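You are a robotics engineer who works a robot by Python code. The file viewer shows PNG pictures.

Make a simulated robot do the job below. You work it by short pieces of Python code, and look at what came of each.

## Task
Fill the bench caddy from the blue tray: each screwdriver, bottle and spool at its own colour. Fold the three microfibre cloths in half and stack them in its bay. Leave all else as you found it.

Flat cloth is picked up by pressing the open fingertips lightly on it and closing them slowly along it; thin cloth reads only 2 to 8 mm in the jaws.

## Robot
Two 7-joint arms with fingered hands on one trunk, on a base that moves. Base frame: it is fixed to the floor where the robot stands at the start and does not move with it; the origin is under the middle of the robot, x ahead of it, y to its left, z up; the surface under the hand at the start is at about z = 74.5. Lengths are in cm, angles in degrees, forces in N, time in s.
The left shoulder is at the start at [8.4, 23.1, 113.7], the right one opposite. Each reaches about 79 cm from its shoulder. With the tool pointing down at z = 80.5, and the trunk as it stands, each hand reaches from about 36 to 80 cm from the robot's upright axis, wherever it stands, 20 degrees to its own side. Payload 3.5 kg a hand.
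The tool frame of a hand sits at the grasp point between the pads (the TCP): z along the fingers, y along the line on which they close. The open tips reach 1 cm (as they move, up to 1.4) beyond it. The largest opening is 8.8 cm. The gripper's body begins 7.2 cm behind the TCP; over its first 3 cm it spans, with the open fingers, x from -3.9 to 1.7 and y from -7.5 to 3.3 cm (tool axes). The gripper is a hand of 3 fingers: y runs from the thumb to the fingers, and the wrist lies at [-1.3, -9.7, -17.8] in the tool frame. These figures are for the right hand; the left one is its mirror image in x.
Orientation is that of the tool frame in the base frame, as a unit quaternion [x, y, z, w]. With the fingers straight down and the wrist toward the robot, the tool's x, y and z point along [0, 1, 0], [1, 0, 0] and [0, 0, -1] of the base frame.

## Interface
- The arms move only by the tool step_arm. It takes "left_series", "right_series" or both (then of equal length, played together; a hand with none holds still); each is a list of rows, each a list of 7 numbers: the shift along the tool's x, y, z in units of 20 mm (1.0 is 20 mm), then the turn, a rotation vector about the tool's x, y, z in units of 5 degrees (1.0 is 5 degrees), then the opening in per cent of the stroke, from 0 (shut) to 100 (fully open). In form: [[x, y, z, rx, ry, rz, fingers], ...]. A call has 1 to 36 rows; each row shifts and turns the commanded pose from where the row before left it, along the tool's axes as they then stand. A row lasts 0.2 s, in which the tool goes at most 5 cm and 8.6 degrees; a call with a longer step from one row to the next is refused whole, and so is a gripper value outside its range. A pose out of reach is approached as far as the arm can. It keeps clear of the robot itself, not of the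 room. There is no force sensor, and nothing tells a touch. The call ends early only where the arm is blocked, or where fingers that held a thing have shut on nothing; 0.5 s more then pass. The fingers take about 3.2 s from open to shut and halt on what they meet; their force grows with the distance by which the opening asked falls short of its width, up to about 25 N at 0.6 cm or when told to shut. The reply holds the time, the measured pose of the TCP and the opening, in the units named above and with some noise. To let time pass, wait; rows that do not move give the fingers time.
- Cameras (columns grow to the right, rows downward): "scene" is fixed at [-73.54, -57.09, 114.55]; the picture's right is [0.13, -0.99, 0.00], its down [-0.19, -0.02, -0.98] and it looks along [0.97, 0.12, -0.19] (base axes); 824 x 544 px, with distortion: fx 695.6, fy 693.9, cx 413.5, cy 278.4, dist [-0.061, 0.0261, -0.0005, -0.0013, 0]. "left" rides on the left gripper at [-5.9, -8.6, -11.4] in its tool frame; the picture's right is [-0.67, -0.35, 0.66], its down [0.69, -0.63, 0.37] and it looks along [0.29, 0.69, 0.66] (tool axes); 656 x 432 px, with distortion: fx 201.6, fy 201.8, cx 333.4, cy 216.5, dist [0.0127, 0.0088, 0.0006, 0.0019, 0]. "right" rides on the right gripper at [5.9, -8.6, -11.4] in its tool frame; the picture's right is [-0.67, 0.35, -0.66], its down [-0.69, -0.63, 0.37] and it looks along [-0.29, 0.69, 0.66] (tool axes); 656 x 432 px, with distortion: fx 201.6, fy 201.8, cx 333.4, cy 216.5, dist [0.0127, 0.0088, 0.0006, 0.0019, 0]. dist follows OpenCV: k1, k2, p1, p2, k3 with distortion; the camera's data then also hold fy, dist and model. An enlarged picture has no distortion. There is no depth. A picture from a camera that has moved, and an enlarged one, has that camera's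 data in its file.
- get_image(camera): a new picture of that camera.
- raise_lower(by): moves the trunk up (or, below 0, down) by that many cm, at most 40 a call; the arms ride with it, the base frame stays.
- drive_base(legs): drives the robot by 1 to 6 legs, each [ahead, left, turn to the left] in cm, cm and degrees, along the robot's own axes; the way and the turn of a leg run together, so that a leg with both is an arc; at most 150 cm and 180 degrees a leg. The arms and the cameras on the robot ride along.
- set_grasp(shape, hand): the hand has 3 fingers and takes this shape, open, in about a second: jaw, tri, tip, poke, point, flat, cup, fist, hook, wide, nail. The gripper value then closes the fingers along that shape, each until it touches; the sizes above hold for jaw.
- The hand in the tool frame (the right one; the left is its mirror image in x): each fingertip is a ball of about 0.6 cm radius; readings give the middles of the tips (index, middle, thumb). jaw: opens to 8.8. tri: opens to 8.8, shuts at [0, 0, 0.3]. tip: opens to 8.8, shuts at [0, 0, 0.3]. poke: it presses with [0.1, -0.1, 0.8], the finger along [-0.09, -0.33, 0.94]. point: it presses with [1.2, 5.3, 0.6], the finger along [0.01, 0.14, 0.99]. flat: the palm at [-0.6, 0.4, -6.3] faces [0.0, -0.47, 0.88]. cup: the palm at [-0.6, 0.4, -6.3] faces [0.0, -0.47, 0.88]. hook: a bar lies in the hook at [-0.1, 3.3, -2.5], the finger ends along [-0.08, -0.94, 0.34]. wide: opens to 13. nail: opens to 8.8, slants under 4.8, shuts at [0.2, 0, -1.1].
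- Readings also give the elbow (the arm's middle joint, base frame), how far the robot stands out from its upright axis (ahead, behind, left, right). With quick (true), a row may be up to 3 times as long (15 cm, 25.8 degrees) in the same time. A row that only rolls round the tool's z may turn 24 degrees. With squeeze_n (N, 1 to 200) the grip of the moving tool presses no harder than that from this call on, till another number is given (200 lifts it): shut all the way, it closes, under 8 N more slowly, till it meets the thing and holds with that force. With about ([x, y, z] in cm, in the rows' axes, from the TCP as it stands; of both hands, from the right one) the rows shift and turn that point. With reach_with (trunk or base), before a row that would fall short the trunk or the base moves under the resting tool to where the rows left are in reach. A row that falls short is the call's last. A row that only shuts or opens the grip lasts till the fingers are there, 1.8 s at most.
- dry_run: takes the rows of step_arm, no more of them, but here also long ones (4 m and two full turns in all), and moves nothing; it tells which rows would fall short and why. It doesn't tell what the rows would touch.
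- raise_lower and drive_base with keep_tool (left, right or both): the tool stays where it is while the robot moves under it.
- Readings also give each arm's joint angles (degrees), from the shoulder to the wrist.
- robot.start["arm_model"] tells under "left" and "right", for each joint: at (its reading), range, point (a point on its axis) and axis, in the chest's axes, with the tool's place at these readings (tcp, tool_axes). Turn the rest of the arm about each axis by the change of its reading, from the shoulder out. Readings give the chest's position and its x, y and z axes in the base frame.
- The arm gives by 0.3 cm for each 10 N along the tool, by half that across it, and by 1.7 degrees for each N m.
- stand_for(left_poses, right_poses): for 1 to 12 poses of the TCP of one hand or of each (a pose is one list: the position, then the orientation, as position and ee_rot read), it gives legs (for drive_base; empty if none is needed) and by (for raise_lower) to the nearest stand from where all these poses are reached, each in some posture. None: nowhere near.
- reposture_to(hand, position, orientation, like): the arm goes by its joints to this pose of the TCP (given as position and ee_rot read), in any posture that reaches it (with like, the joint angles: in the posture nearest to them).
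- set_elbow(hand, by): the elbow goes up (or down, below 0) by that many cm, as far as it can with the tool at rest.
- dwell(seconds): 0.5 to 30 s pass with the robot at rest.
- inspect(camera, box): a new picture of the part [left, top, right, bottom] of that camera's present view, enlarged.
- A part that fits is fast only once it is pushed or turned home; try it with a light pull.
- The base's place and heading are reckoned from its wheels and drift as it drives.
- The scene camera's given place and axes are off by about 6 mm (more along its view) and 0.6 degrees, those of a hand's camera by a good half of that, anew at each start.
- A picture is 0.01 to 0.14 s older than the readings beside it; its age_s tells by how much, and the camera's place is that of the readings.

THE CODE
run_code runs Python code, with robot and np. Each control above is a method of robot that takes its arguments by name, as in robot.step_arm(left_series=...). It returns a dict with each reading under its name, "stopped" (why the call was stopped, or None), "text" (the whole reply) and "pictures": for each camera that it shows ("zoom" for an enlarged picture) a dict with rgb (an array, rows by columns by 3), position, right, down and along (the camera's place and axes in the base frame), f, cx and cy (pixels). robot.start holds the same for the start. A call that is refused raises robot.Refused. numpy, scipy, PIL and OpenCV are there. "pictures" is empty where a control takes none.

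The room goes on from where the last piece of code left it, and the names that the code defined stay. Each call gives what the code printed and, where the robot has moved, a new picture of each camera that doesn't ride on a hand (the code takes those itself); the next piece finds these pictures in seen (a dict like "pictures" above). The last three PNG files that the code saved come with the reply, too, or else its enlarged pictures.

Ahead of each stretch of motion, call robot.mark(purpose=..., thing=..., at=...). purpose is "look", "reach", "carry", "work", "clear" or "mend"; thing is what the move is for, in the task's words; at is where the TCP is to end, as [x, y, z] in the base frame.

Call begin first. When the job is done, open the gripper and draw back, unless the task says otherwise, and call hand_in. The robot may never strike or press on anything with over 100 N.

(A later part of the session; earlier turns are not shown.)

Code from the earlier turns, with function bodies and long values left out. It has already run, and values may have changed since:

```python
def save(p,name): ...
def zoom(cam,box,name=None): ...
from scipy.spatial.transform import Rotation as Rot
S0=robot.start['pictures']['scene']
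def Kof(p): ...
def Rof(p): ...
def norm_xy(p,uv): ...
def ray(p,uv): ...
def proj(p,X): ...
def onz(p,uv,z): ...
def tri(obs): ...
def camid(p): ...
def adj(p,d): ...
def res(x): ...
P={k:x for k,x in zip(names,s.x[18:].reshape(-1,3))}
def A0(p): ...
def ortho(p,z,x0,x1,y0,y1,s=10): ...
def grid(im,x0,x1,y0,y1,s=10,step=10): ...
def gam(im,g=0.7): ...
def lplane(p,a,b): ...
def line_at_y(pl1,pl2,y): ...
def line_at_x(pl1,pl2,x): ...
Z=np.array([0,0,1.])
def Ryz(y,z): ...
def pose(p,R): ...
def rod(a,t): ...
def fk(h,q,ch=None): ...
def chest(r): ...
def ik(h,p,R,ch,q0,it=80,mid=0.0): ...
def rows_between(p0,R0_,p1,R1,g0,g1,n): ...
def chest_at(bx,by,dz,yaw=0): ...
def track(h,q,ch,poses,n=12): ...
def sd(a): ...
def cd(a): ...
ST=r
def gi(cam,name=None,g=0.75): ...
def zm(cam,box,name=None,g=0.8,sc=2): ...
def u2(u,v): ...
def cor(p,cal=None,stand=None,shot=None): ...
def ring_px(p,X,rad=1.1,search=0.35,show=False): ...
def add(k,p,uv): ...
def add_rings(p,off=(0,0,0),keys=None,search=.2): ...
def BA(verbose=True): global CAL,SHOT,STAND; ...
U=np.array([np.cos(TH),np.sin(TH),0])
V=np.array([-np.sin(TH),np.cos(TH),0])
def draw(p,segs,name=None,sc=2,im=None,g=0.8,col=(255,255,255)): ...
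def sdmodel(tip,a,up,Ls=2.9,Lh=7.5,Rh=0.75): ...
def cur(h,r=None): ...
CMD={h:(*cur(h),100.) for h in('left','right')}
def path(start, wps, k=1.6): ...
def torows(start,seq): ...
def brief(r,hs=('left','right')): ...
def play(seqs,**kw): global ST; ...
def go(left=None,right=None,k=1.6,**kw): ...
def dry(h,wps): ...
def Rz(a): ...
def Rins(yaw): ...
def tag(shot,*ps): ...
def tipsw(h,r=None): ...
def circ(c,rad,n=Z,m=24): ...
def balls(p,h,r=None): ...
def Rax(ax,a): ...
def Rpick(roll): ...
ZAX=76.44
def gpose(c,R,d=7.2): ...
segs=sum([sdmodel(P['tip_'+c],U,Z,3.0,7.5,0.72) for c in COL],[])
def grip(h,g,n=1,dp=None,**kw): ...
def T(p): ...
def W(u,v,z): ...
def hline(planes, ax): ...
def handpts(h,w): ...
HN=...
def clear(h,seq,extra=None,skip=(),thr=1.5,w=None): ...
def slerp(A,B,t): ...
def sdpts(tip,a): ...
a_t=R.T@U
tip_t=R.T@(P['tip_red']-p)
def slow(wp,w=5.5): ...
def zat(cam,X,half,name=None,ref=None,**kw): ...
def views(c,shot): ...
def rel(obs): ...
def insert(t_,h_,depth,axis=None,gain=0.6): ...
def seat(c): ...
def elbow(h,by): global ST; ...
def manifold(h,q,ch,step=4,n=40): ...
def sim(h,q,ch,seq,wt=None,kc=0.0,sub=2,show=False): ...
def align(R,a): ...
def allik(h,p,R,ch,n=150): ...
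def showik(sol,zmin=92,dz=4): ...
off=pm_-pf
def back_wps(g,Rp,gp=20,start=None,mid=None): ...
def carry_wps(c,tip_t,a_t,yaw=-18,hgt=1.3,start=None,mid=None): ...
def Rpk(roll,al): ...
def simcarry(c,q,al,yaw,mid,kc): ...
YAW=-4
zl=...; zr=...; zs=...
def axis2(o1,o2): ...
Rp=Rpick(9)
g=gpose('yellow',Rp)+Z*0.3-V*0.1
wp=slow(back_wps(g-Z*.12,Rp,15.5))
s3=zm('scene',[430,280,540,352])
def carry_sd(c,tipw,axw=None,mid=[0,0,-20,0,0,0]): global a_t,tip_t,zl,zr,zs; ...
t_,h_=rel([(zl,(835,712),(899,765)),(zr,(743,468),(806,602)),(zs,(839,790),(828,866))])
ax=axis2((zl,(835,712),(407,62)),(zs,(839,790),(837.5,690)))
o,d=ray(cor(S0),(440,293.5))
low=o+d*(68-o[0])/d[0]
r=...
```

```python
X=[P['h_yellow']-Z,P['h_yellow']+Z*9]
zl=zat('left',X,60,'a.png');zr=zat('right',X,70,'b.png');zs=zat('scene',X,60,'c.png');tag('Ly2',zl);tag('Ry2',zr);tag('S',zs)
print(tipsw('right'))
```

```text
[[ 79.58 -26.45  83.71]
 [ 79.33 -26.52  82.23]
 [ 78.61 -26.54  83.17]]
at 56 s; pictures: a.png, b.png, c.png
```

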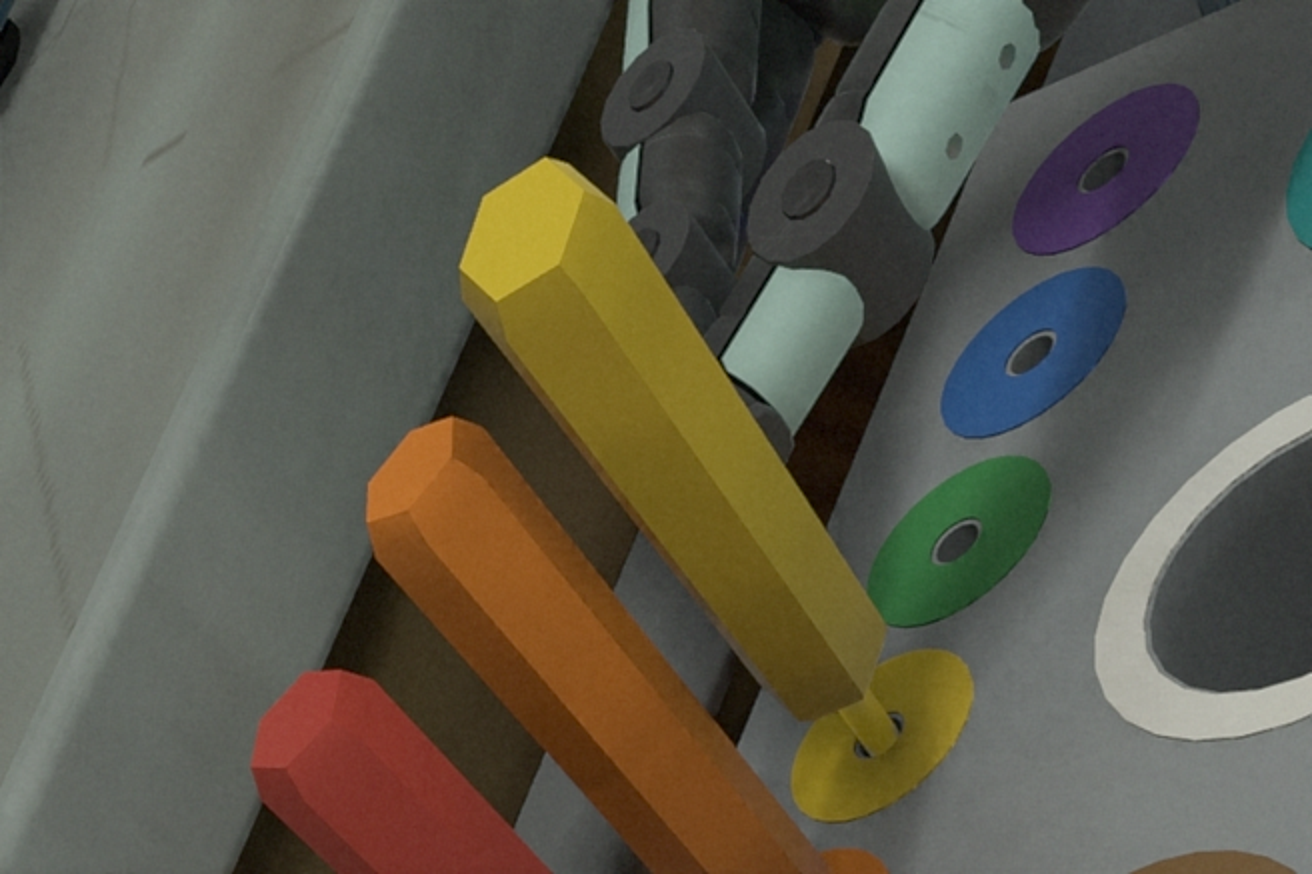

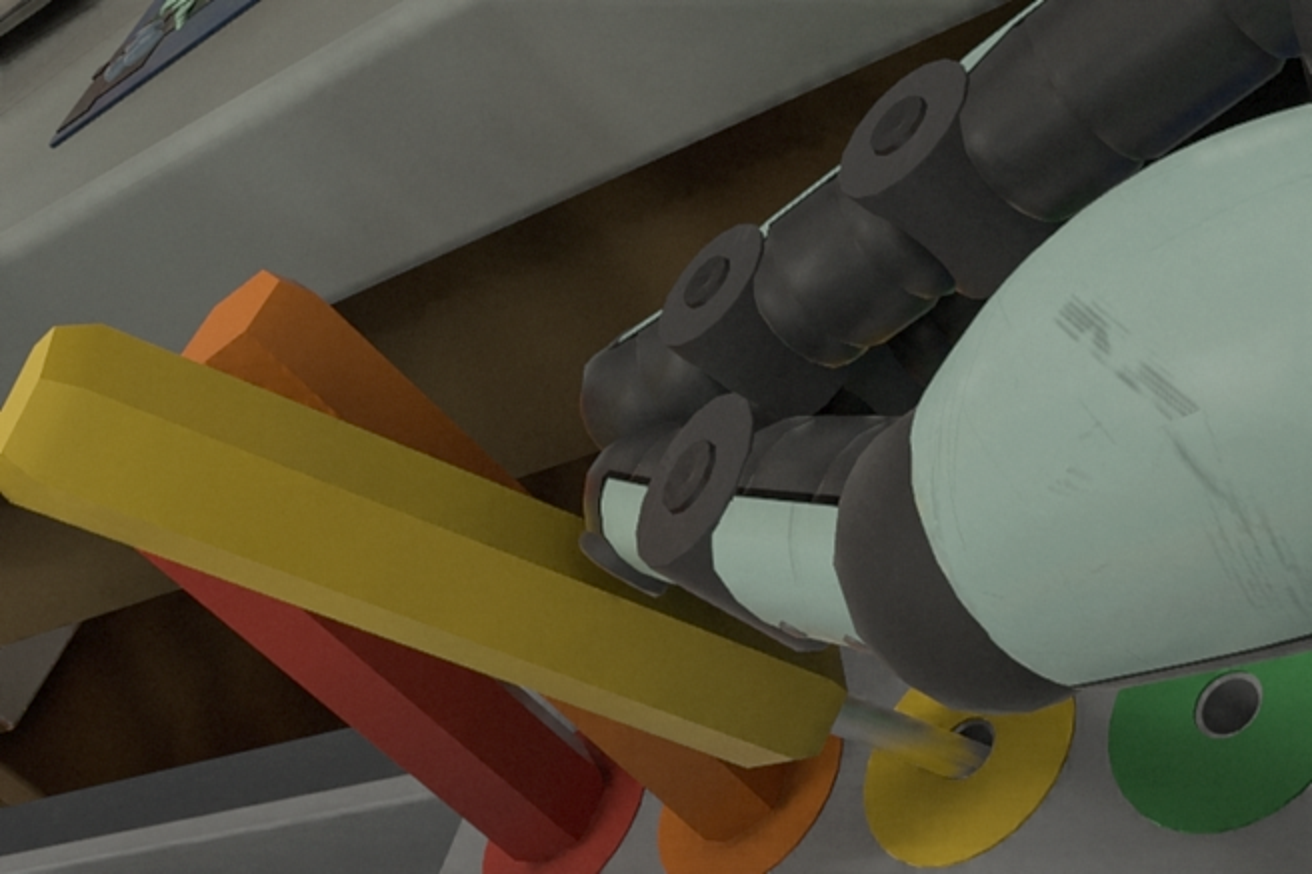

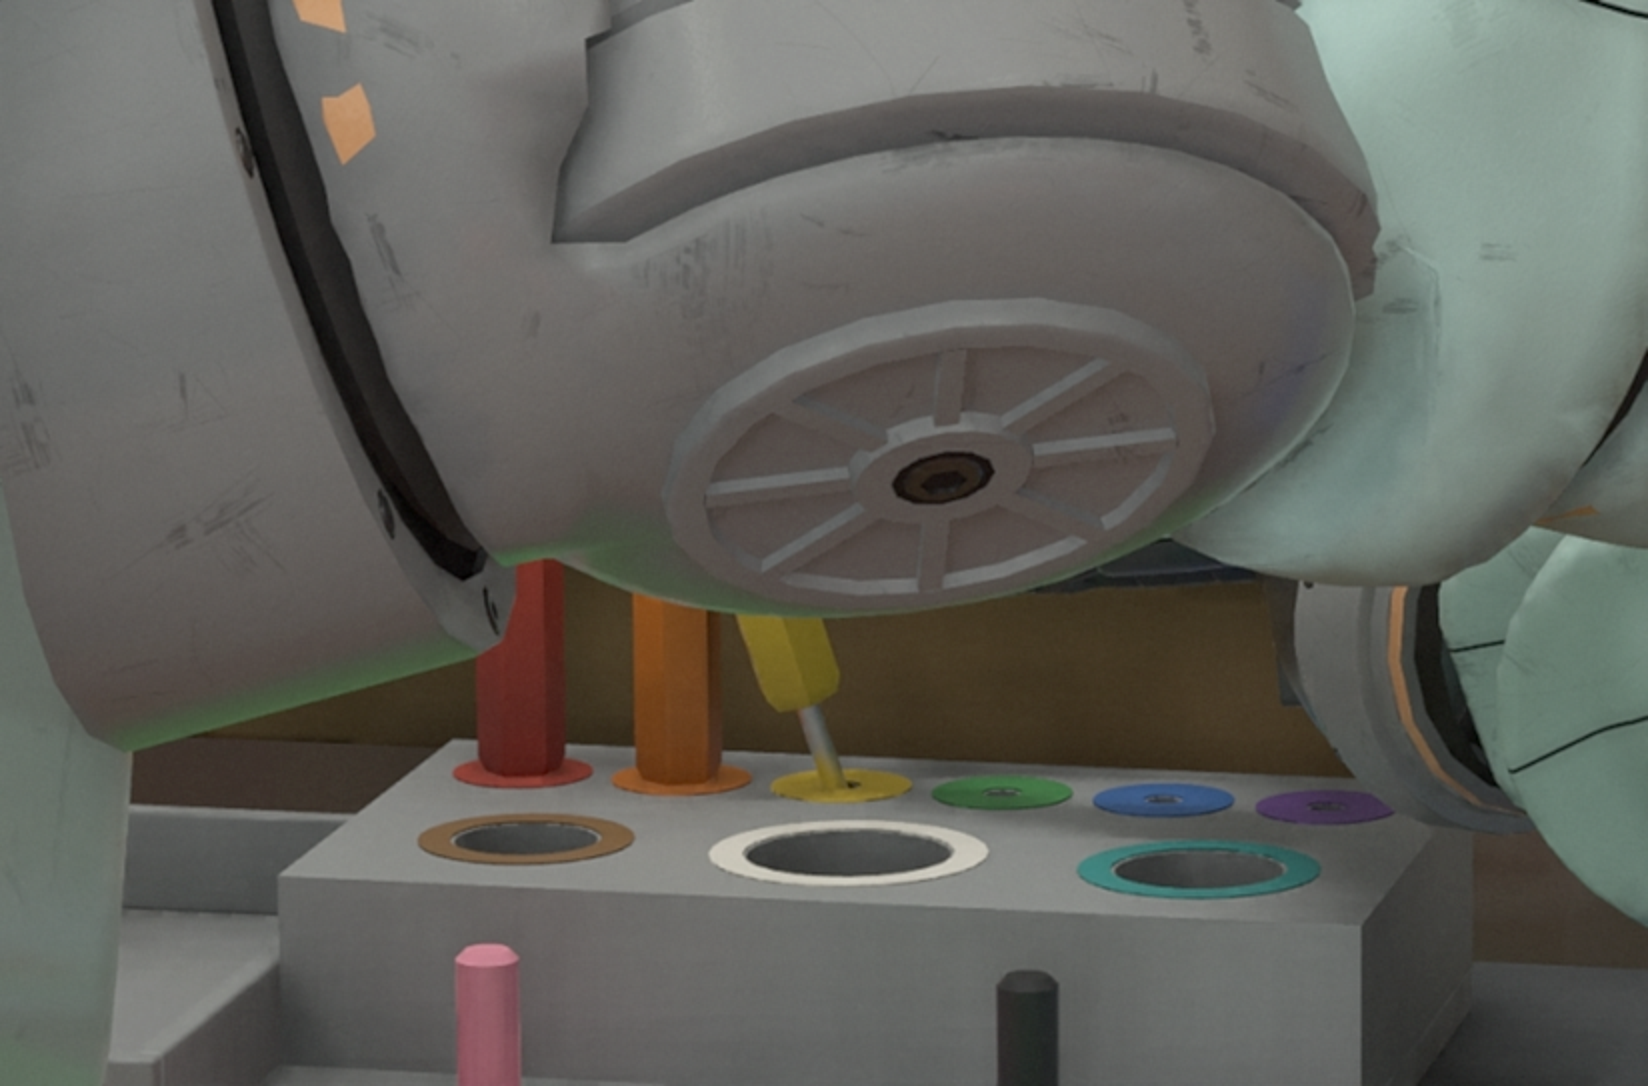

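```python
pls=[lplane(cor(zl),u2(521,227),u2(880,738)),lplane(cor(zr),u2(18,402),u2(972,758)),lplane(cor(zs),u2(806,708),u2(836,783))]
N=np.array([p[0] for p in pls]);a=np.linalg.svd(N)[2][-1];a*=np.sign(a[2]);print(a,T(a),np.degrees(np.arccos(a[2])),N@a)
mouth=np.linalg.lstsq(np.r_[N,[Z]],[p[1] for p in pls]+[78.69],rcond=None)[0];print(mouth,mouth-h_)
butt,e=tri([(cor(zl),u2(521,227)),(cor(zr),u2(18,402))]);print(butt,e,np.linalg.norm(butt-mouth))
ay=(butt-mouth)/np.linalg.norm(butt-mouth);print(T(ay))
def segd(X,A,B):
    d=B-A;t=np.clip((X-A)@d/(d@d),0,1);return np.linalg.norm(X-A-t[:,None]*d,axis=1)
def near(seq,A,B,rad=.72,w=None):
    best=(9,'',0)
    for i,(p,R,g) in enumerate(seq):
        S=handpts('right',g*.088 if w is None else w);d=segd(S[:,:3]@R.T+p,A,B)-S[:,3]-rad;j=d.argmin()
        if d[j]<best[0]: best=(round(float(d[j]),2),HN[j],i)
    return best
OA,OB_=P['h_orange'],P['h_orange']+Z*6.9
Ly=np.linalg.norm(butt-mouth)
for dist in(2.0,3.2):
  for yaw in(-4,-20,-35,-50):
    for al in(85,65):
        AL=al;Ru=Rins(yaw);Q_=Rot.from_rotvec(np.cross(Z,ay)/np.linalg.norm(np.cross(Z,ay))*np.arccos(ay[2])).as_matrix();Rg=Q_@Ru
        pg=butt-ay*dist-Rg@np.array([-.1,-.08,.2]);pu=h_+Z*(7.5-dist+.2)-Ru@np.array([-.1,-.08,.2])
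        p0,R0_,_=CMD['right'];sq=path(CMD['right'],[(pg-Rg[:,2]*2.5,Rg,25,2,4),(pg,Rg,25,1)]);sq2=path((pg,Rg,0),[(pu+Z*1.3,Ru,0,1,3),(pu,Ru,0,.6)])
        E=[sim('right',ST['right_joint angles'],chest(ST),[(a_-off,b,c_) for a_,b,c_ in sq+sq2],kc=kc) for kc in(.04,.1)]
        print(dist,yaw,al,near([(pg,Rg,25)],OA,OB_),[(int(e[1][:,2].min()),e[0][-1][4:].round().tolist()) for e in E])
```

```text
[-0.23  0.28  0.93] [-0.25  0.27  0.93] 21.251469797251726 [ 0.01  0.02 -0.02]
[ 79.18 -26.29  78.69] [-0.05  0.08 -0.  ]
[ 77.09 -24.02  87.37] [0.04 0.04] 9.213915490664617
[-0.24  0.24  0.94]
2.0 -4 85 (-0.13, 'idx', 0) [(90, [56.0, 16.0, 103.0]), (90, [59.0, 17.0, 100.0])]
2.0 -4 65 (-0.34, 'idx', 0) [(93, [84.0, -11.0, 79.0]), (91, [86.0, -21.0, 76.0])]
2.0 -20 85 (0.3, 'idx', 0) [(76, [47.0, -30.0, 96.0]), (75, [51.0, -33.0, 89.0])]
2.0 -20 65 (0.1, 'idx', 0) [(81, [50.0, -53.0, 107.0]), (78, [52.0, -59.0, 99.0])]
2.0 -35 85 (0.72, 'idx', 0) [(71, [23.0, -44.0, 99.0]), (70, [25.0, -45.0, 96.0])]
2.0 -35 65 (0.53, 'idx', 0) [(74, [31.0, -74.0, 111.0]), (73, [30.0, -75.0, 104.0])]
2.0 -50 85 (1.11, 'idx', 0) [(69, [-3.0, -45.0, 102.0]), (69, [-4.0, -46.0, 105.0])]
2.0 -50 65 (0.94, 'idx', 0) [(71, [8.0, -81.0, 113.0]), (71, [7.0, -80.0, 110.0])]
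3.2 -4 85 (-0.24, 'idx', 0) [(90, [54.0, 17.0, 102.0]), (90, [58.0, 18.0, 99.0])]
3.2 -4 65 (-0.4, 'idx', 0) [(92, [83.0, -9.0, 79.0]), (91, [85.0, -19.0, 75.0])]
3.2 -20 85 (0.24, 'idx', 0) [(76, [47.0, -27.0, 94.0]), (75, [51.0, -31.0, 88.0])]
3.2 -20 65 (0.08, 'idx', 0) [(80, [49.0, -51.0, 106.0]), (78, [51.0, -57.0, 98.0])]
3.2 -35 85 (0.67, 'idx', 0) [(70, [23.0, -42.0, 98.0]), (70, [25.0, -42.0, 94.0])]
3.2 -35 65 (0.53, 'idx', 0) [(74, [29.0, -71.0, 110.0]), (73, [29.0, -73.0, 103.0])]
3.2 -50 85 (1.05, 'th', 0) [(69, [-4.0, -42.0, 100.0]), (69, [-5.0, -43.0, 104.0])]
3.2 -50 65 (0.94, 'idx', 0) [(71, [6.0, -78.0, 112.0]), (70, [5.0, -77.0, 110.0])]
at 56 s; pictures: none, as the robot has not moved
```

```python
AL=85;Ru=Rins(-8);Q_=Rot.from_rotvec(np.cross(Z,ay)/np.linalg.norm(np.cross(Z,ay))*np.arccos(ay[2])).as_matrix();Rg=Q_@Ru
GD=np.array([-.1,-.08,.15]);pg=butt-ay*2.0-Rg@GD
p0,R0_,_=CMD['right']
wp=[(p0-R0_[:,2]*1.3,R0_,0,.8),(pg-Rg[:,2]*2.6,Rg,24,1.2,3.5),(pg-Rg[:,2]*1.6,Rg,24,.7),(pg,Rg,24,.5)]
sq=path(CMD['right'],wp,k=1.0)
print([near([s],mouth+ay*2.2,butt-ay*.5)[:2] for s in sq]);print(near(sq,OA,OB_));clear('right',sq,skip=('sds',))
for kc in(.03,.1):
    Q,E=sim('right',ST['right_joint angles'],chest(ST),[(a_-off,b,c_) for a_,b,c_ in sq],kc=kc);print(Q[-1].round(),E[:,2].min())
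```

```text
[(0.09, 'th'), (0.74, 'th'), (1.13, 'th'), (1.11, 'th'), (1.12, 'th'), (1.17, 'th'), (1.28, 'th'), (1.42, 'th'), (1.23, 'th'), (0.75, 'th'), (0.43, 'th'), (0.25, 'th'), (0.21, 'th'), (0.21, 'th')]
(-0.08, 'idx', 13)
clear right 14 {'sd_orange': (-0.32, 'idx', 13)}
[ 54.  56. -36. 101.  48. -11.  89.] 85.907491272567
[ 53.  55. -34. 101.  53. -12.  84.] 85.27310472450674
at 56 s; pictures: none, as the robot has not moved
```

```python
def regrip(yaw,al,dist,op=23):
    global AL
    AL=al;Ru=Rins(yaw);Rg=Q_@Ru;pg=butt-ay*dist-Rg@GD
    wp=[(p0-R0_[:,2]*1.3,R0_,0,.8),(pg-Rg[:,2]*2.6,Rg,op,1.2,3.5),(pg-Rg[:,2]*1.6,Rg,op,.7),(pg,Rg,op,.5)]
    return wp,pg,Rg
for yaw in(-8,-4,0):
  for al in(75,85,95):
    for dist in(1.5,2.0):
        wp,pg,Rg=regrip(yaw,al,dist);sq=path(CMD['right'],wp,k=1.0)
        o=[sim('right',ST['right_joint angles'],chest(ST),[(a_-off,b,c_) for a_,b,c_ in sq],kc=kc) for kc in(.03,.1)]
        print(yaw,al,dist,near(sq,OA,OB_),[(int(E[:,2].min()),Q[-1][4:].round().tolist()) for Q,E in o],'wrist',(pg+Rg@[-1.3,-9.7,-17.8]).round(1))
```

```text
-8 75 1.5 (0.01, 'mid', 15) [(87, [44.0, -25.0, 99.0]), (86, [48.0, -28.0, 92.0])] wrist [ 63.8 -39.   90.2]
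-8 75 2.0 (-0.19, 'idx', 15) [(87, [43.0, -24.0, 98.0]), (86, [48.0, -27.0, 92.0])] wrist [ 63.9 -39.1  89.7]
-8 85 1.5 (-0.13, 'mid', 13) [(85, [47.0, -12.0, 90.0]), (85, [53.0, -13.0, 84.0])] wrist [ 64.4 -40.1  87.3]
-8 85 2.0 (-0.08, 'idx', 13) [(85, [48.0, -11.0, 89.0]), (85, [53.0, -12.0, 84.0])] wrist [ 64.5 -40.2  86.9]
-8 95 1.5 (-0.27, 'mid', 12) [(86, [52.0, 5.0, 83.0]), (86, [57.0, 6.0, 78.0])] wrist [ 65.2 -40.6  84.3]
-8 95 2.0 (-0.16, 'mid', 12) [(86, [52.0, 6.0, 83.0]), (86, [57.0, 7.0, 78.0])] wrist [ 65.3 -40.8  83.9]
-4 75 1.5 (-0.11, 'mid', 15) [(91, [47.0, -17.0, 98.0]), (90, [53.0, -19.0, 92.0])] wrist [ 64.9 -39.8  90.7]
-4 75 2.0 (-0.28, 'idx', 15) [(91, [47.0, -16.0, 98.0]), (90, [53.0, -18.0, 91.0])] wrist [ 65.  -39.9  90.2]
-4 85 1.5 (-0.25, 'mid', 13) [(90, [50.0, -3.0, 92.0]), (90, [55.0, -3.0, 86.0])] wrist [ 65.5 -40.9  87.8]
-4 85 2.0 (-0.18, 'idx', 13) [(90, [49.0, -2.0, 91.0]), (90, [55.0, -2.0, 85.0])] wrist [ 65.6 -41.   87.3]
-4 95 1.5 (-0.39, 'mid', 12) [(90, [50.0, 13.0, 89.0]), (90, [54.0, 14.0, 86.0])] wrist [ 66.3 -41.4  84.8]
-4 95 2.0 (-0.27, 'mid', 12) [(90, [49.0, 14.0, 89.0]), (90, [53.0, 15.0, 86.0])] wrist [ 66.4 -41.5  84.3]
0 75 1.5 (-0.22, 'mid', 15) [(93, [47.0, -7.0, 100.0]), (93, [55.0, -8.0, 92.0])] wrist [ 66.  -40.5  91.1]
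0 75 2.0 (-0.38, 'idx', 15) [(93, [47.0, -6.0, 100.0]), (93, [54.0, -7.0, 92.0])] wrist [ 66.1 -40.6  90.6]
0 85 1.5 (-0.36, 'mid', 13) [(93, [47.0, 7.0, 97.0]), (93, [52.0, 7.0, 92.0])] wrist [ 66.7 -41.6  88.3]
0 85 2.0 (-0.27, 'idx', 13) [(93, [46.0, 7.0, 97.0]), (93, [51.0, 8.0, 92.0])] wrist [ 66.8 -41.7  87.8]
0 95 1.5 (-0.5, 'mid', 12) [(93, [44.0, 20.0, 97.0]), (93, [47.0, 21.0, 94.0])] wrist [ 67.4 -42.1  85.3]
0 95 2.0 (-0.39, 'mid', 12) [(92, [44.0, 21.0, 96.0]), (93, [46.0, 22.0, 94.0])] wrist [ 67.5 -42.3  84.8]
at 56 s; pictures: none, as the robot has not moved
```

```python
wp,pg,Rg=regrip(-5,85,2.0,22)
robot.mark(purpose='mend',thing='yellow screwdriver',at=[float(a) for a in pg])
r=go(right=wp[:3],k=1.0)
X=[P['h_yellow']-Z,P['h_yellow']+Z*9,butt]
zl=zat('left',X,60);zr=zat('right',X,70);tag('Ly3',zl);tag('Ry3',zr)
draw(zl,[[mouth,butt]],'a.png');draw(zr,[[mouth,butt]],'b.png');print(T(tipsw('right')),T(butt-ay*2))
```

```text
t=58.5 stopped=None
 right p=[ 77.26 -26.09  86.11] err=[-0.03  0.04 -0.01] rot=[-0.11  0.09  0.21] w=1.79 q=[ 62.  66. -48. 100.  47.  -1.  94.] elbow=[42.3, -60.1, 90.9] 
 chest [19.15, -13.62, 100.16]
[[ 79.84 -21.94  86.8 ]
 [ 80.26 -22.44  85.63]
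 [ 76.94 -21.95  85.61]] [ 78.62 -20.82  85.49]
at 58 s; pictures: scene, a.png, b.png
```

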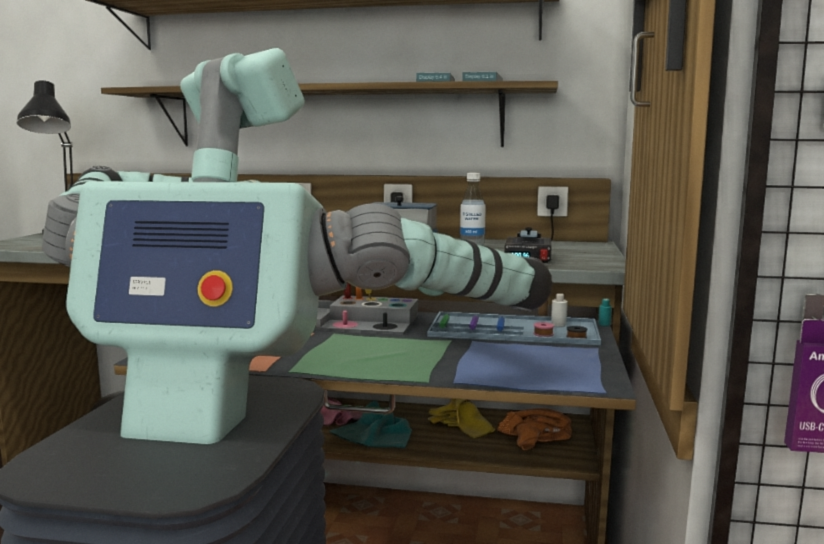

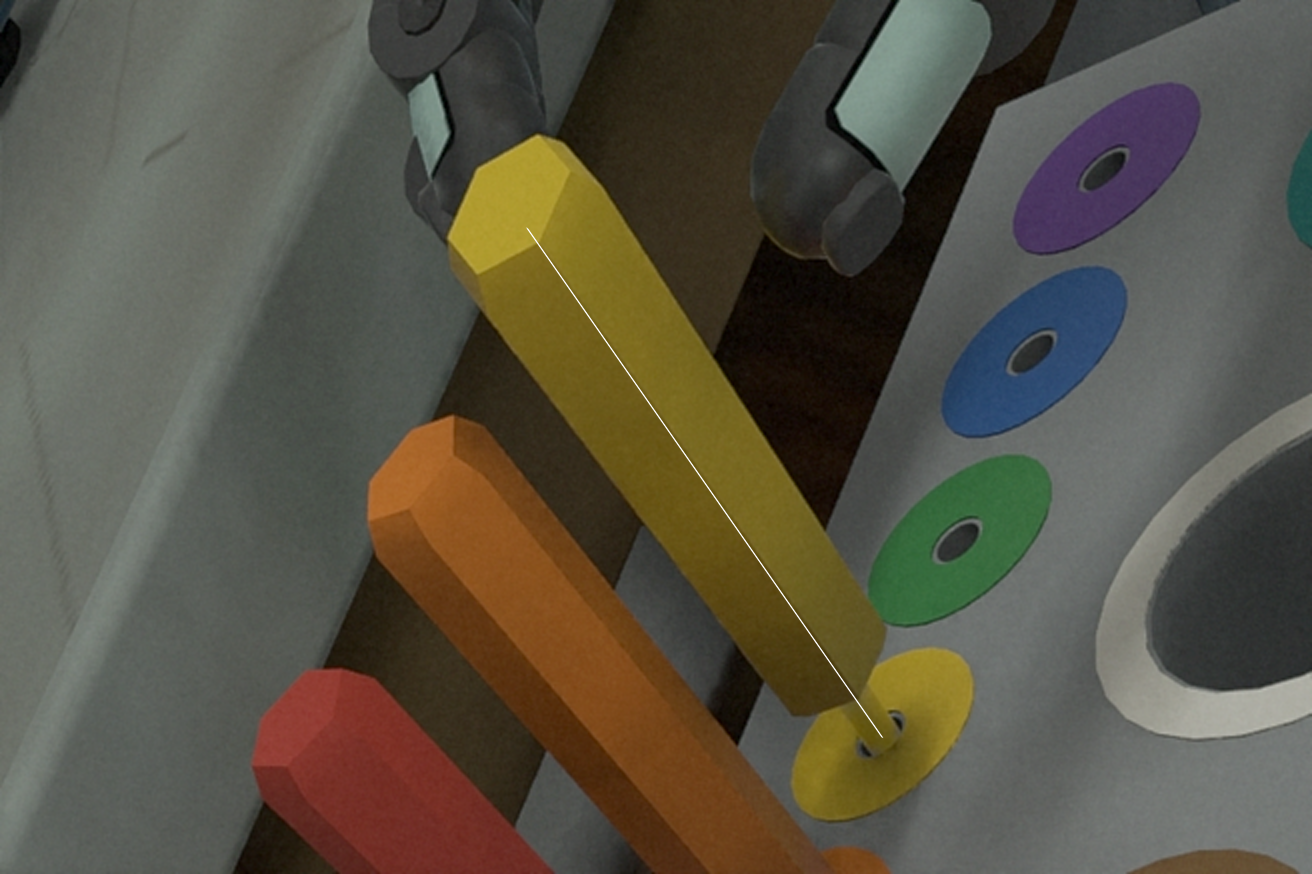

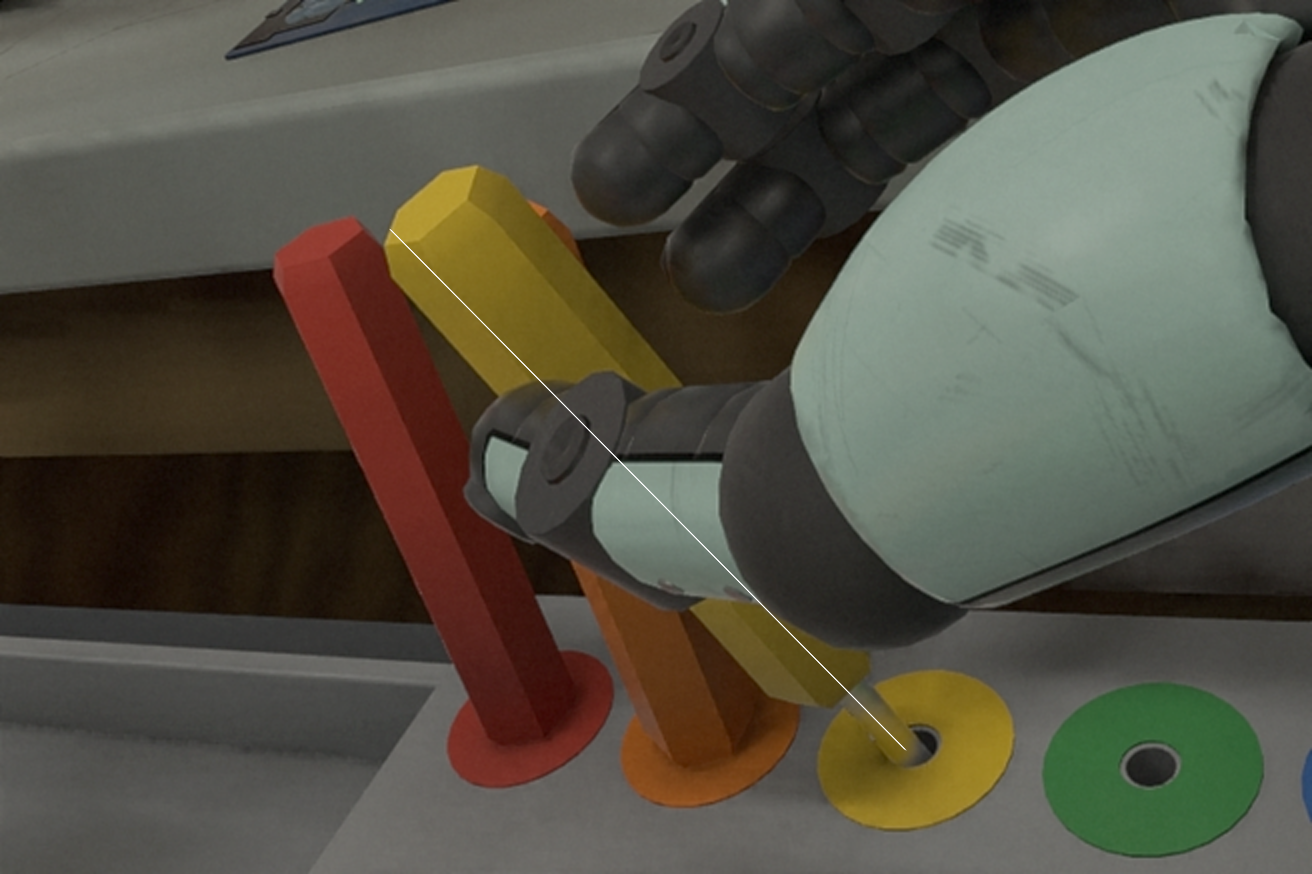

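```python
butt,e=tri([(cor(zl),u2(511,204)),(cor(zr),u2(435,203))]);Ly=np.linalg.norm(butt-mouth);ay=(butt-mouth)/Ly;print(butt,e,Ly,T(ay))
def toZ(a): 
    ax=np.cross(a,Z);n=np.linalg.norm(ax);return Rot.from_rotvec(ax/n*np.arctan2(n,a[2])).as_matrix()
AL=85;Rg=toZ(ay).T@Rins(-5);pg=butt-ay*2.0-Rg@GD
print(near([(pg,Rg,21)],OA,OB_))
r=go(right=[(pg-Rg[:,2]*1.2,Rg,22,.6,2),(pg,Rg,22,.5)],k=.8)
r=grip('right',0,2,dp=Rg[:,1]*0.1,squeeze_n=7);print(r['right_fingertips'])
zl=zat('left',X,60);zr=zat('right',X,70);tag('Ly4',zl);tag('Ry4',zr)
draw(zl,[[mouth,butt]],'a.png');draw(zr,[[mouth,butt]],'b.png');print(T(tipsw('right')),T(butt-ay*2))
```

```text
[ 77.42 -24.4   87.42] [0.01 0.01] 9.098991379477571 [-0.2   0.2   0.96]
(0.02, 'idx', 0)
t=59.7 stopped=None
 right p=[ 77.77 -24.89  85.69] err=[-0.07  0.05  0.04] rot=[ 0.09 -0.16  0.26] w=1.79 q=[ 62.  63. -48.  98.  48.  -1.  95.] elbow=[43.0, -59.1, 89.9] 
 chest [19.15, -13.62, 100.16]
t=60.7 stopped=None
 right p=[ 77.93 -24.89  85.7 ] err=[-0.01  0.06  0.03] rot=[ 0.1  -0.29  0.17] w=1.04 q=[ 62.  63. -48.  98.  48.  -1.  95.] elbow=[43.1, -59.1, 90.0] 
 chest [19.16, -13.63, 100.16]
[[0.49, 1.08, 0.32], [-0.87, 1.21, 0.37], [-0.04, -1.22, 0.25]]
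[[ 80.01 -20.8   86.32]
 [ 80.41 -21.15  85.06]
 [ 77.87 -20.88  85.32]] [ 78.89 -21.11  85.5 ]
at 61 s; pictures: scene, a.png, b.png
```

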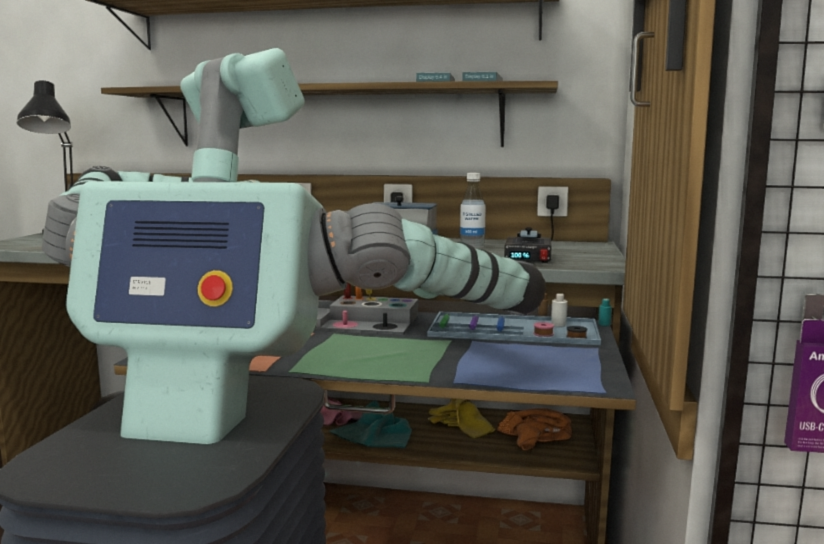

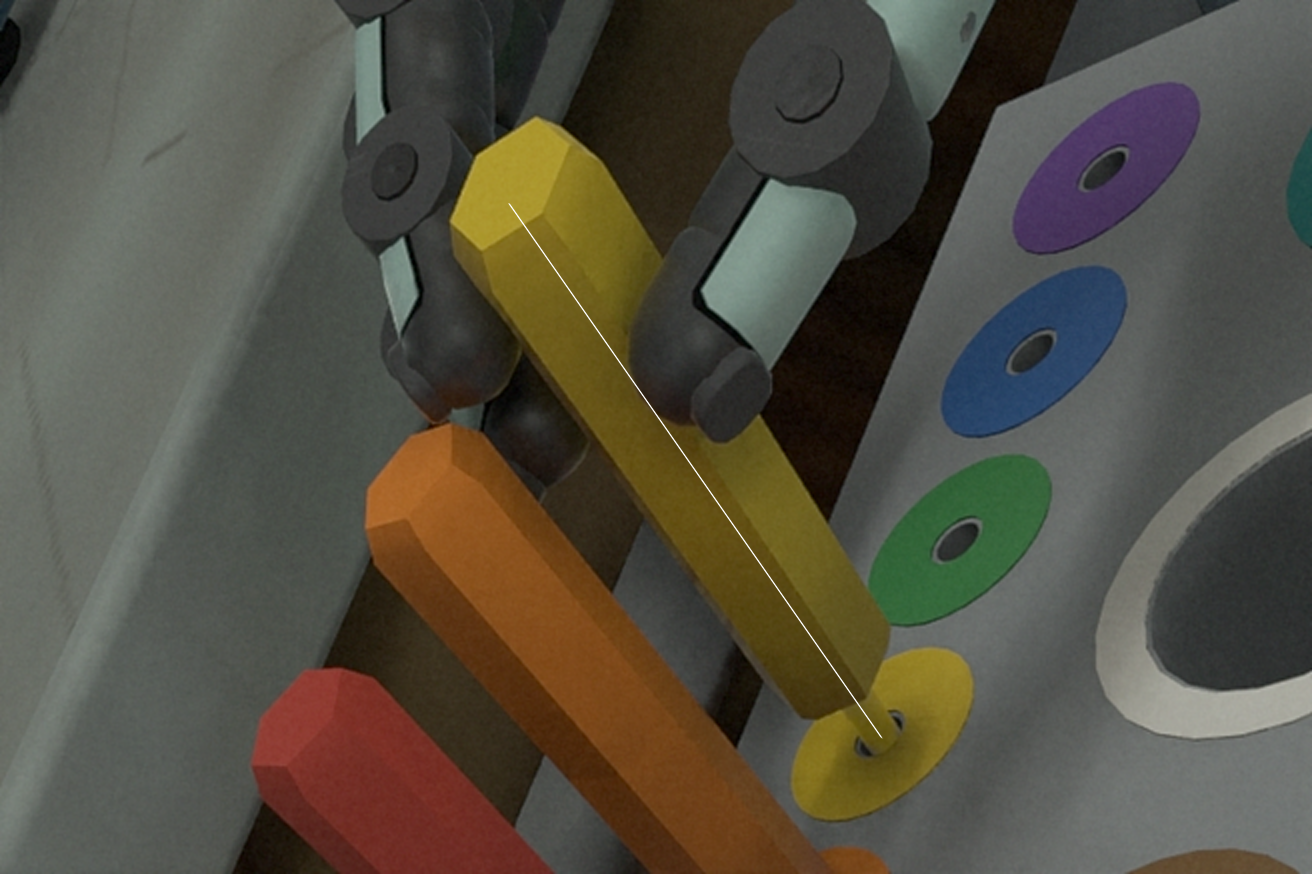

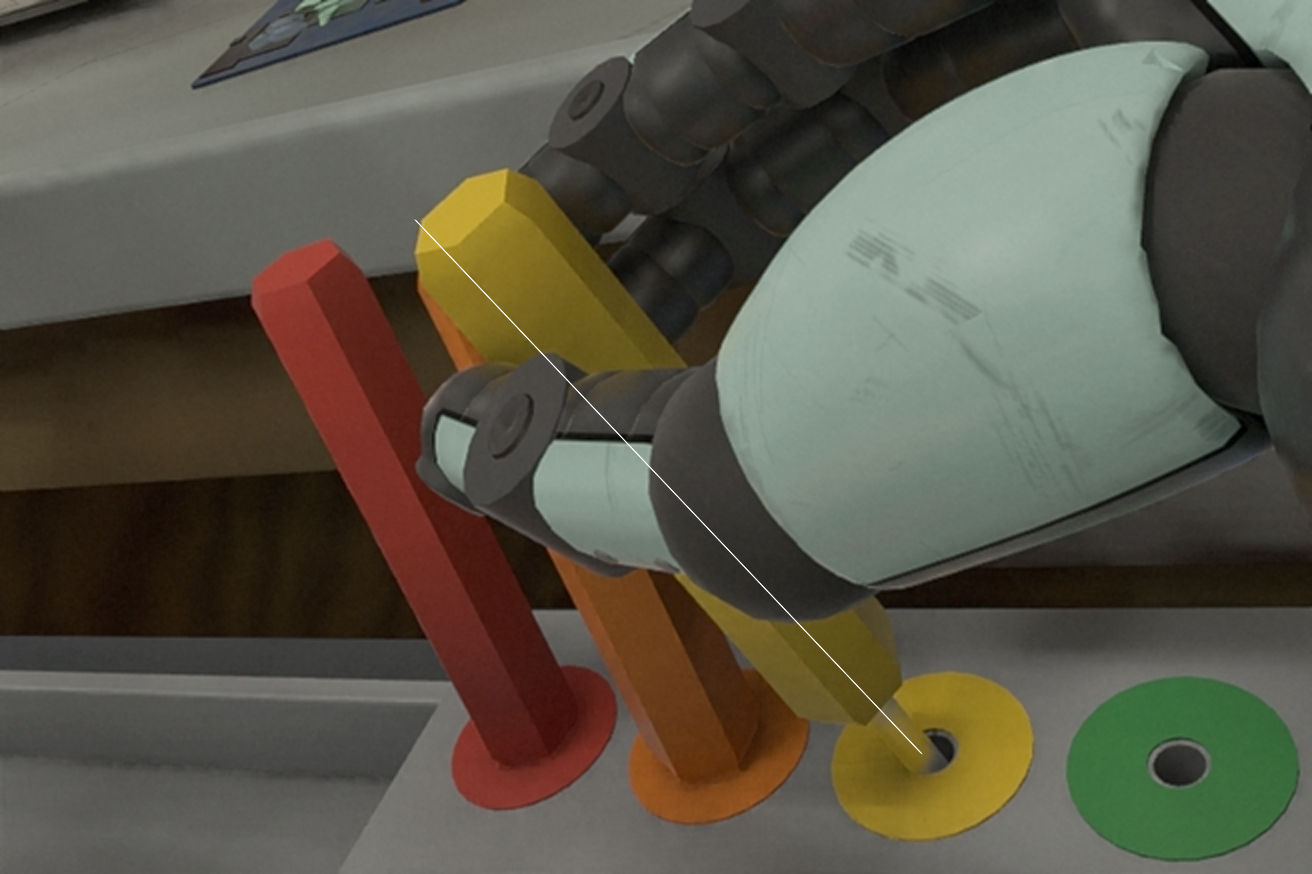

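```python
butt,e=tri([(cor(zl),u2(513,183)),(cor(zr),u2(467,209))]);Ly=np.linalg.norm(butt-mouth);ay=(butt-mouth)/Ly;print(butt,e,Ly,T(ay))
p0,R0_,_=CMD['right'];Qz=toZ(ay);wp=[]
for t in(.33,.66,1):
    Qt=slerp(np.eye(3),Rz(3)@Qz,t);wp.append((mouth+(h_-mouth)*t+Qt@(p0-mouth),Qt@R0_,0,.6,3))
r=go(right=wp,k=1.0);print(r['right_fingertips'])
X=[P['h_yellow']-Z,P['h_yellow']+Z*9.5]
zl=zat('left',X,60);zr=zat('right',X,70);tag('Ly5',zl);tag('Ry5',zr)
draw(zl,[[h_,h_+Z*Ly]],'a.png');draw(zr,[[h_,h_+Z*Ly]],'b.png');
```

```text
[ 77.65 -24.84  87.31] [0. 0.] 8.87469553939159 [-0.18  0.15  0.97]
t=62.5 stopped=None
 right p=[ 79.21 -26.18  85.95] err=[-0.01  0.03  0.04] rot=[ 0.14 -0.29  0.19] w=0.97 q=[ 78.  68. -72.  91.  49.  16. 108.] elbow=[45.3, -58.9, 95.8] 
 chest [19.16, -13.63, 100.16]
[[0.52, 0.96, 0.38], [-1.03, 1.08, 0.23], [0.03, -1.12, 0.17]]
at 63 s; pictures: scene, a.png, b.png
```

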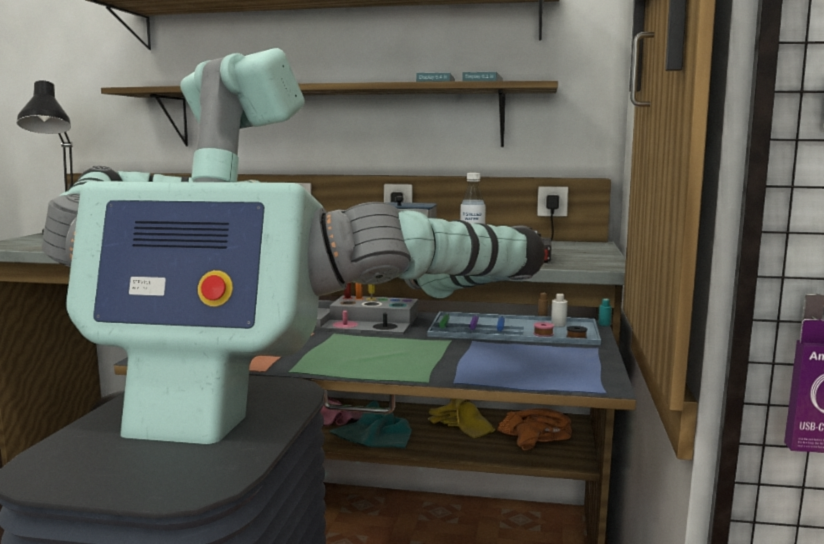

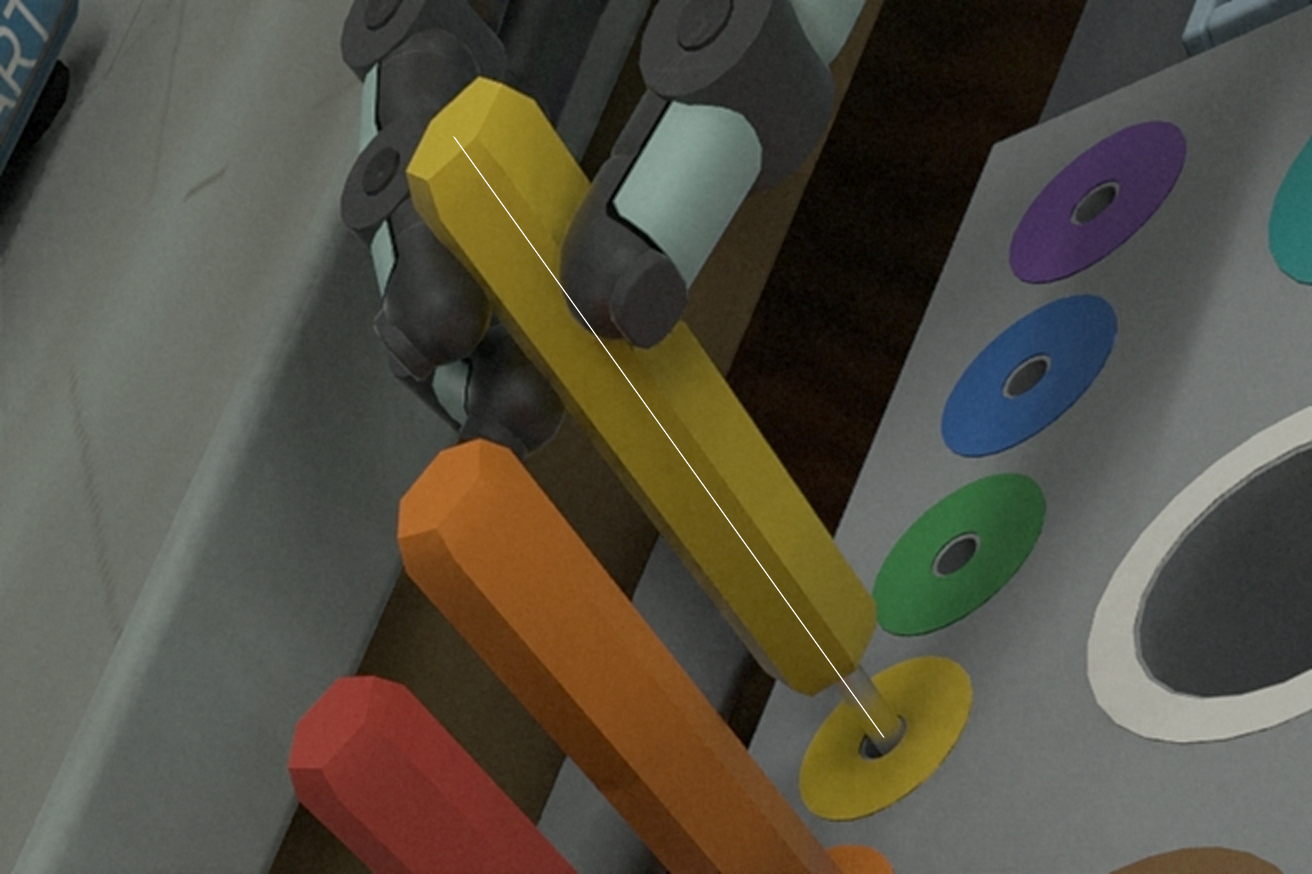

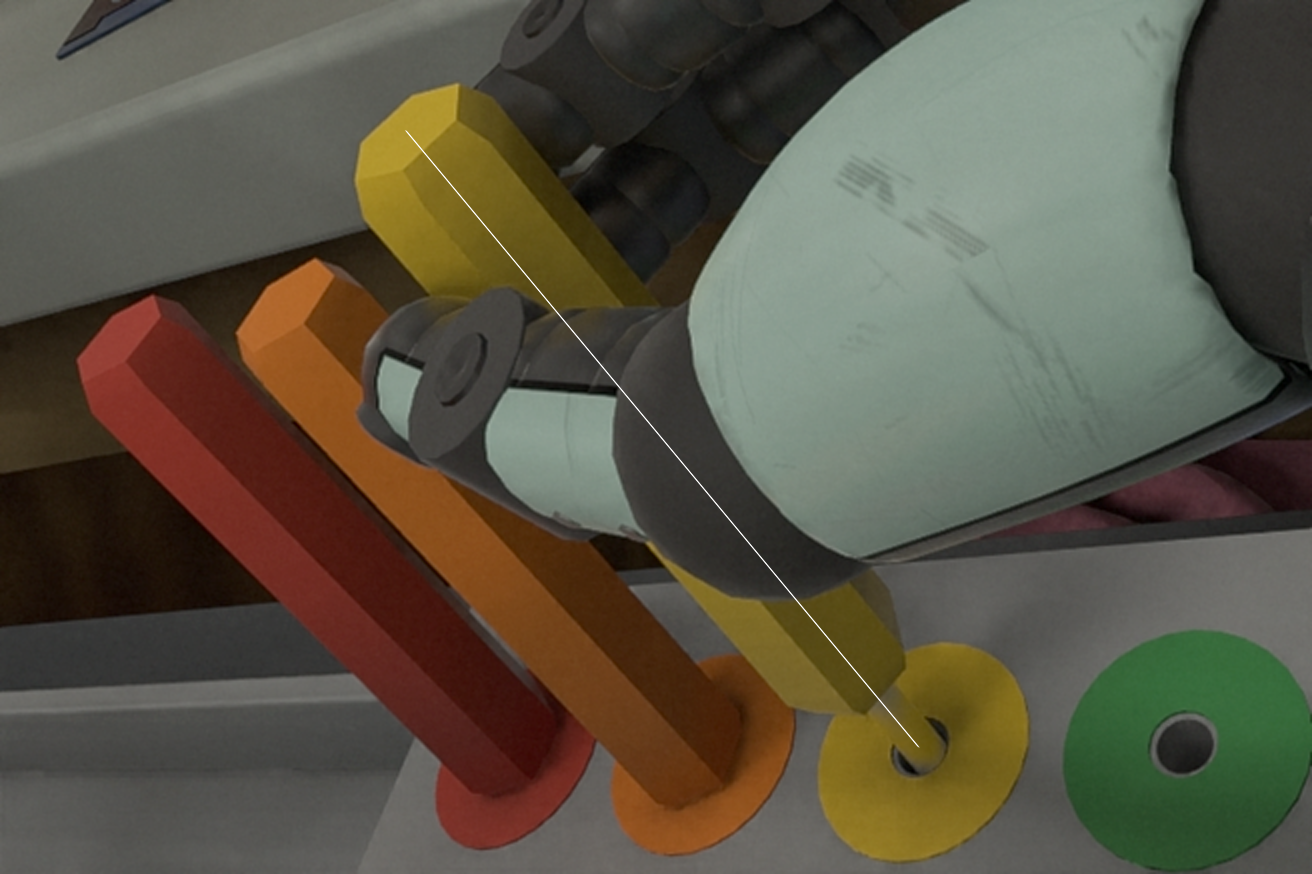

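```python
p0,R0_,_=CMD['right']
robot.mark(purpose='carry',thing='yellow screwdriver',at=[float(a) for a in p0-Z*1.25])
r=go(right=[(p0-Z*1.25,R0_,0,.5)],k=.8)
SH={'green':(.11,.22),'blue':(.14,.25),'purple':(.46,.57)}
def sdnow(c):
    t=P['tip_'+c]*[1,1,0]+Z*ZAX-V*SH[c][0];b=P['tip_'+c]*[1,1,0]+Z*ZAX-U*10.5-V*SH[c][1];return t,(t-b)/np.linalg.norm(t-b)
def fetch(prev,c,al=80,roll=0):
    global AL,tw,aw
    seat(prev);AL=al;tw,aw=sdnow(c);Rp=Rz(np.degrees(np.arctan2(aw@V,aw@U)))@Rpick(roll)
    g=tw-aw*7.2-Rp@np.array([-.1,-.08,.18])-np.array([.1,-.13,0])
    wp=slow(back_wps(g-Z*.12,Rp,25));sq=path((*CMD['right'][:2],25),wp);clear('right',sq,skip=('sds',),thr=1.0)
    mz=[sim('right',ST['right_joint angles'],chest(ST),[(a-off,b,c_) for a,b,c_ in sq],kc=kc) for kc in(.03,.12)];print([(Q[-1].round(),E[:,2].min().round()) for Q,E in mz])
    if min(E[:,2].min() for Q,E in mz)<88 or min(Q[-1][5] for Q,E in mz)<0: print('NOT MOVED');return False
    robot.mark(purpose='clear',thing=prev+' screwdriver',at=[float(a) for a in wp[0][0]])
    grip('right',25,1)
    robot.mark(purpose='reach',thing=c+' screwdriver',at=[float(a) for a in g])
    r=go(right=wp)
    if r['stopped']: return False
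    r=grip('right',0,2,squeeze_n=9);print(r['right_fingertips']);return 0.8<r['right_width']<1.6
if not r['stopped']:
    ok=fetch('yellow','green');print(ok)
    s3=zm('scene',[415,280,525,352]);tag('S',s3);draw(s3,segs,'a.png')
    zat('left',[P['h_yellow'],P['h_yellow']+Z*8],60,'b.png');
```

```text
t=63.7 stopped=None
 right p=[ 79.22 -26.17  84.68] err=[0.   0.04 0.02] rot=[ 0.02 -0.29  0.08] w=0.97 q=[ 77.  67. -72.  90.  49.  18. 107.] elbow=[45.4, -58.7, 95.0] 
 chest [19.15, -13.63, 100.16]
clear right 30 {'table': (0.92, 'idx', 29), 'slab': (0.58, 'midP', 0), 'sd_yellow': (0.25, 'idx', 0)}
[(array([ 99.,  85., -96.,  91., -55.,  57.,  77.]), np.float64(95.0)), (array([ 88.,  85., -80.,  91., -63.,  61.,  80.]), np.float64(95.0))]
t=64.8 stopped=None
 right p=[ 79.23 -26.16  84.69] err=[0.01 0.05 0.03] rot=[ 0.02 -0.29  0.08] w=2.01 q=[ 77.  67. -72.  90.  49.  18. 107.] elbow=[45.4, -58.7, 95.0] 
 chest [19.15, -13.63, 100.16]
t=71.7 stopped=None
 right p=[ 69.37 -43.83  76.64] err=[0.03 0.07 0.04] rot=[-0.04  0.02 -0.08] w=2.14 q=[ 106.   84. -105.   91.  -49.   54.   74.] elbow=[41.6, -61.5, 106.3] 
 chest [19.13, -13.66, 100.18]
t=73.2 stopped=None
 right p=[ 69.37 -43.84  76.64] err=[0.03 0.06 0.04] rot=[-0.04  0.02 -0.08] w=1.05 q=[ 106.   84. -105.   91.  -49.   54.   74.] elbow=[41.6, -61.5, 106.3] 
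 chest [19.13, -13.66, 100.18]
[[0.51, 0.94, 0.26], [-1.03, 1.05, 0.32], [-0.06, -1.31, 0.22]]
True
at 73 s; pictures: scene, a.png, b.png
```

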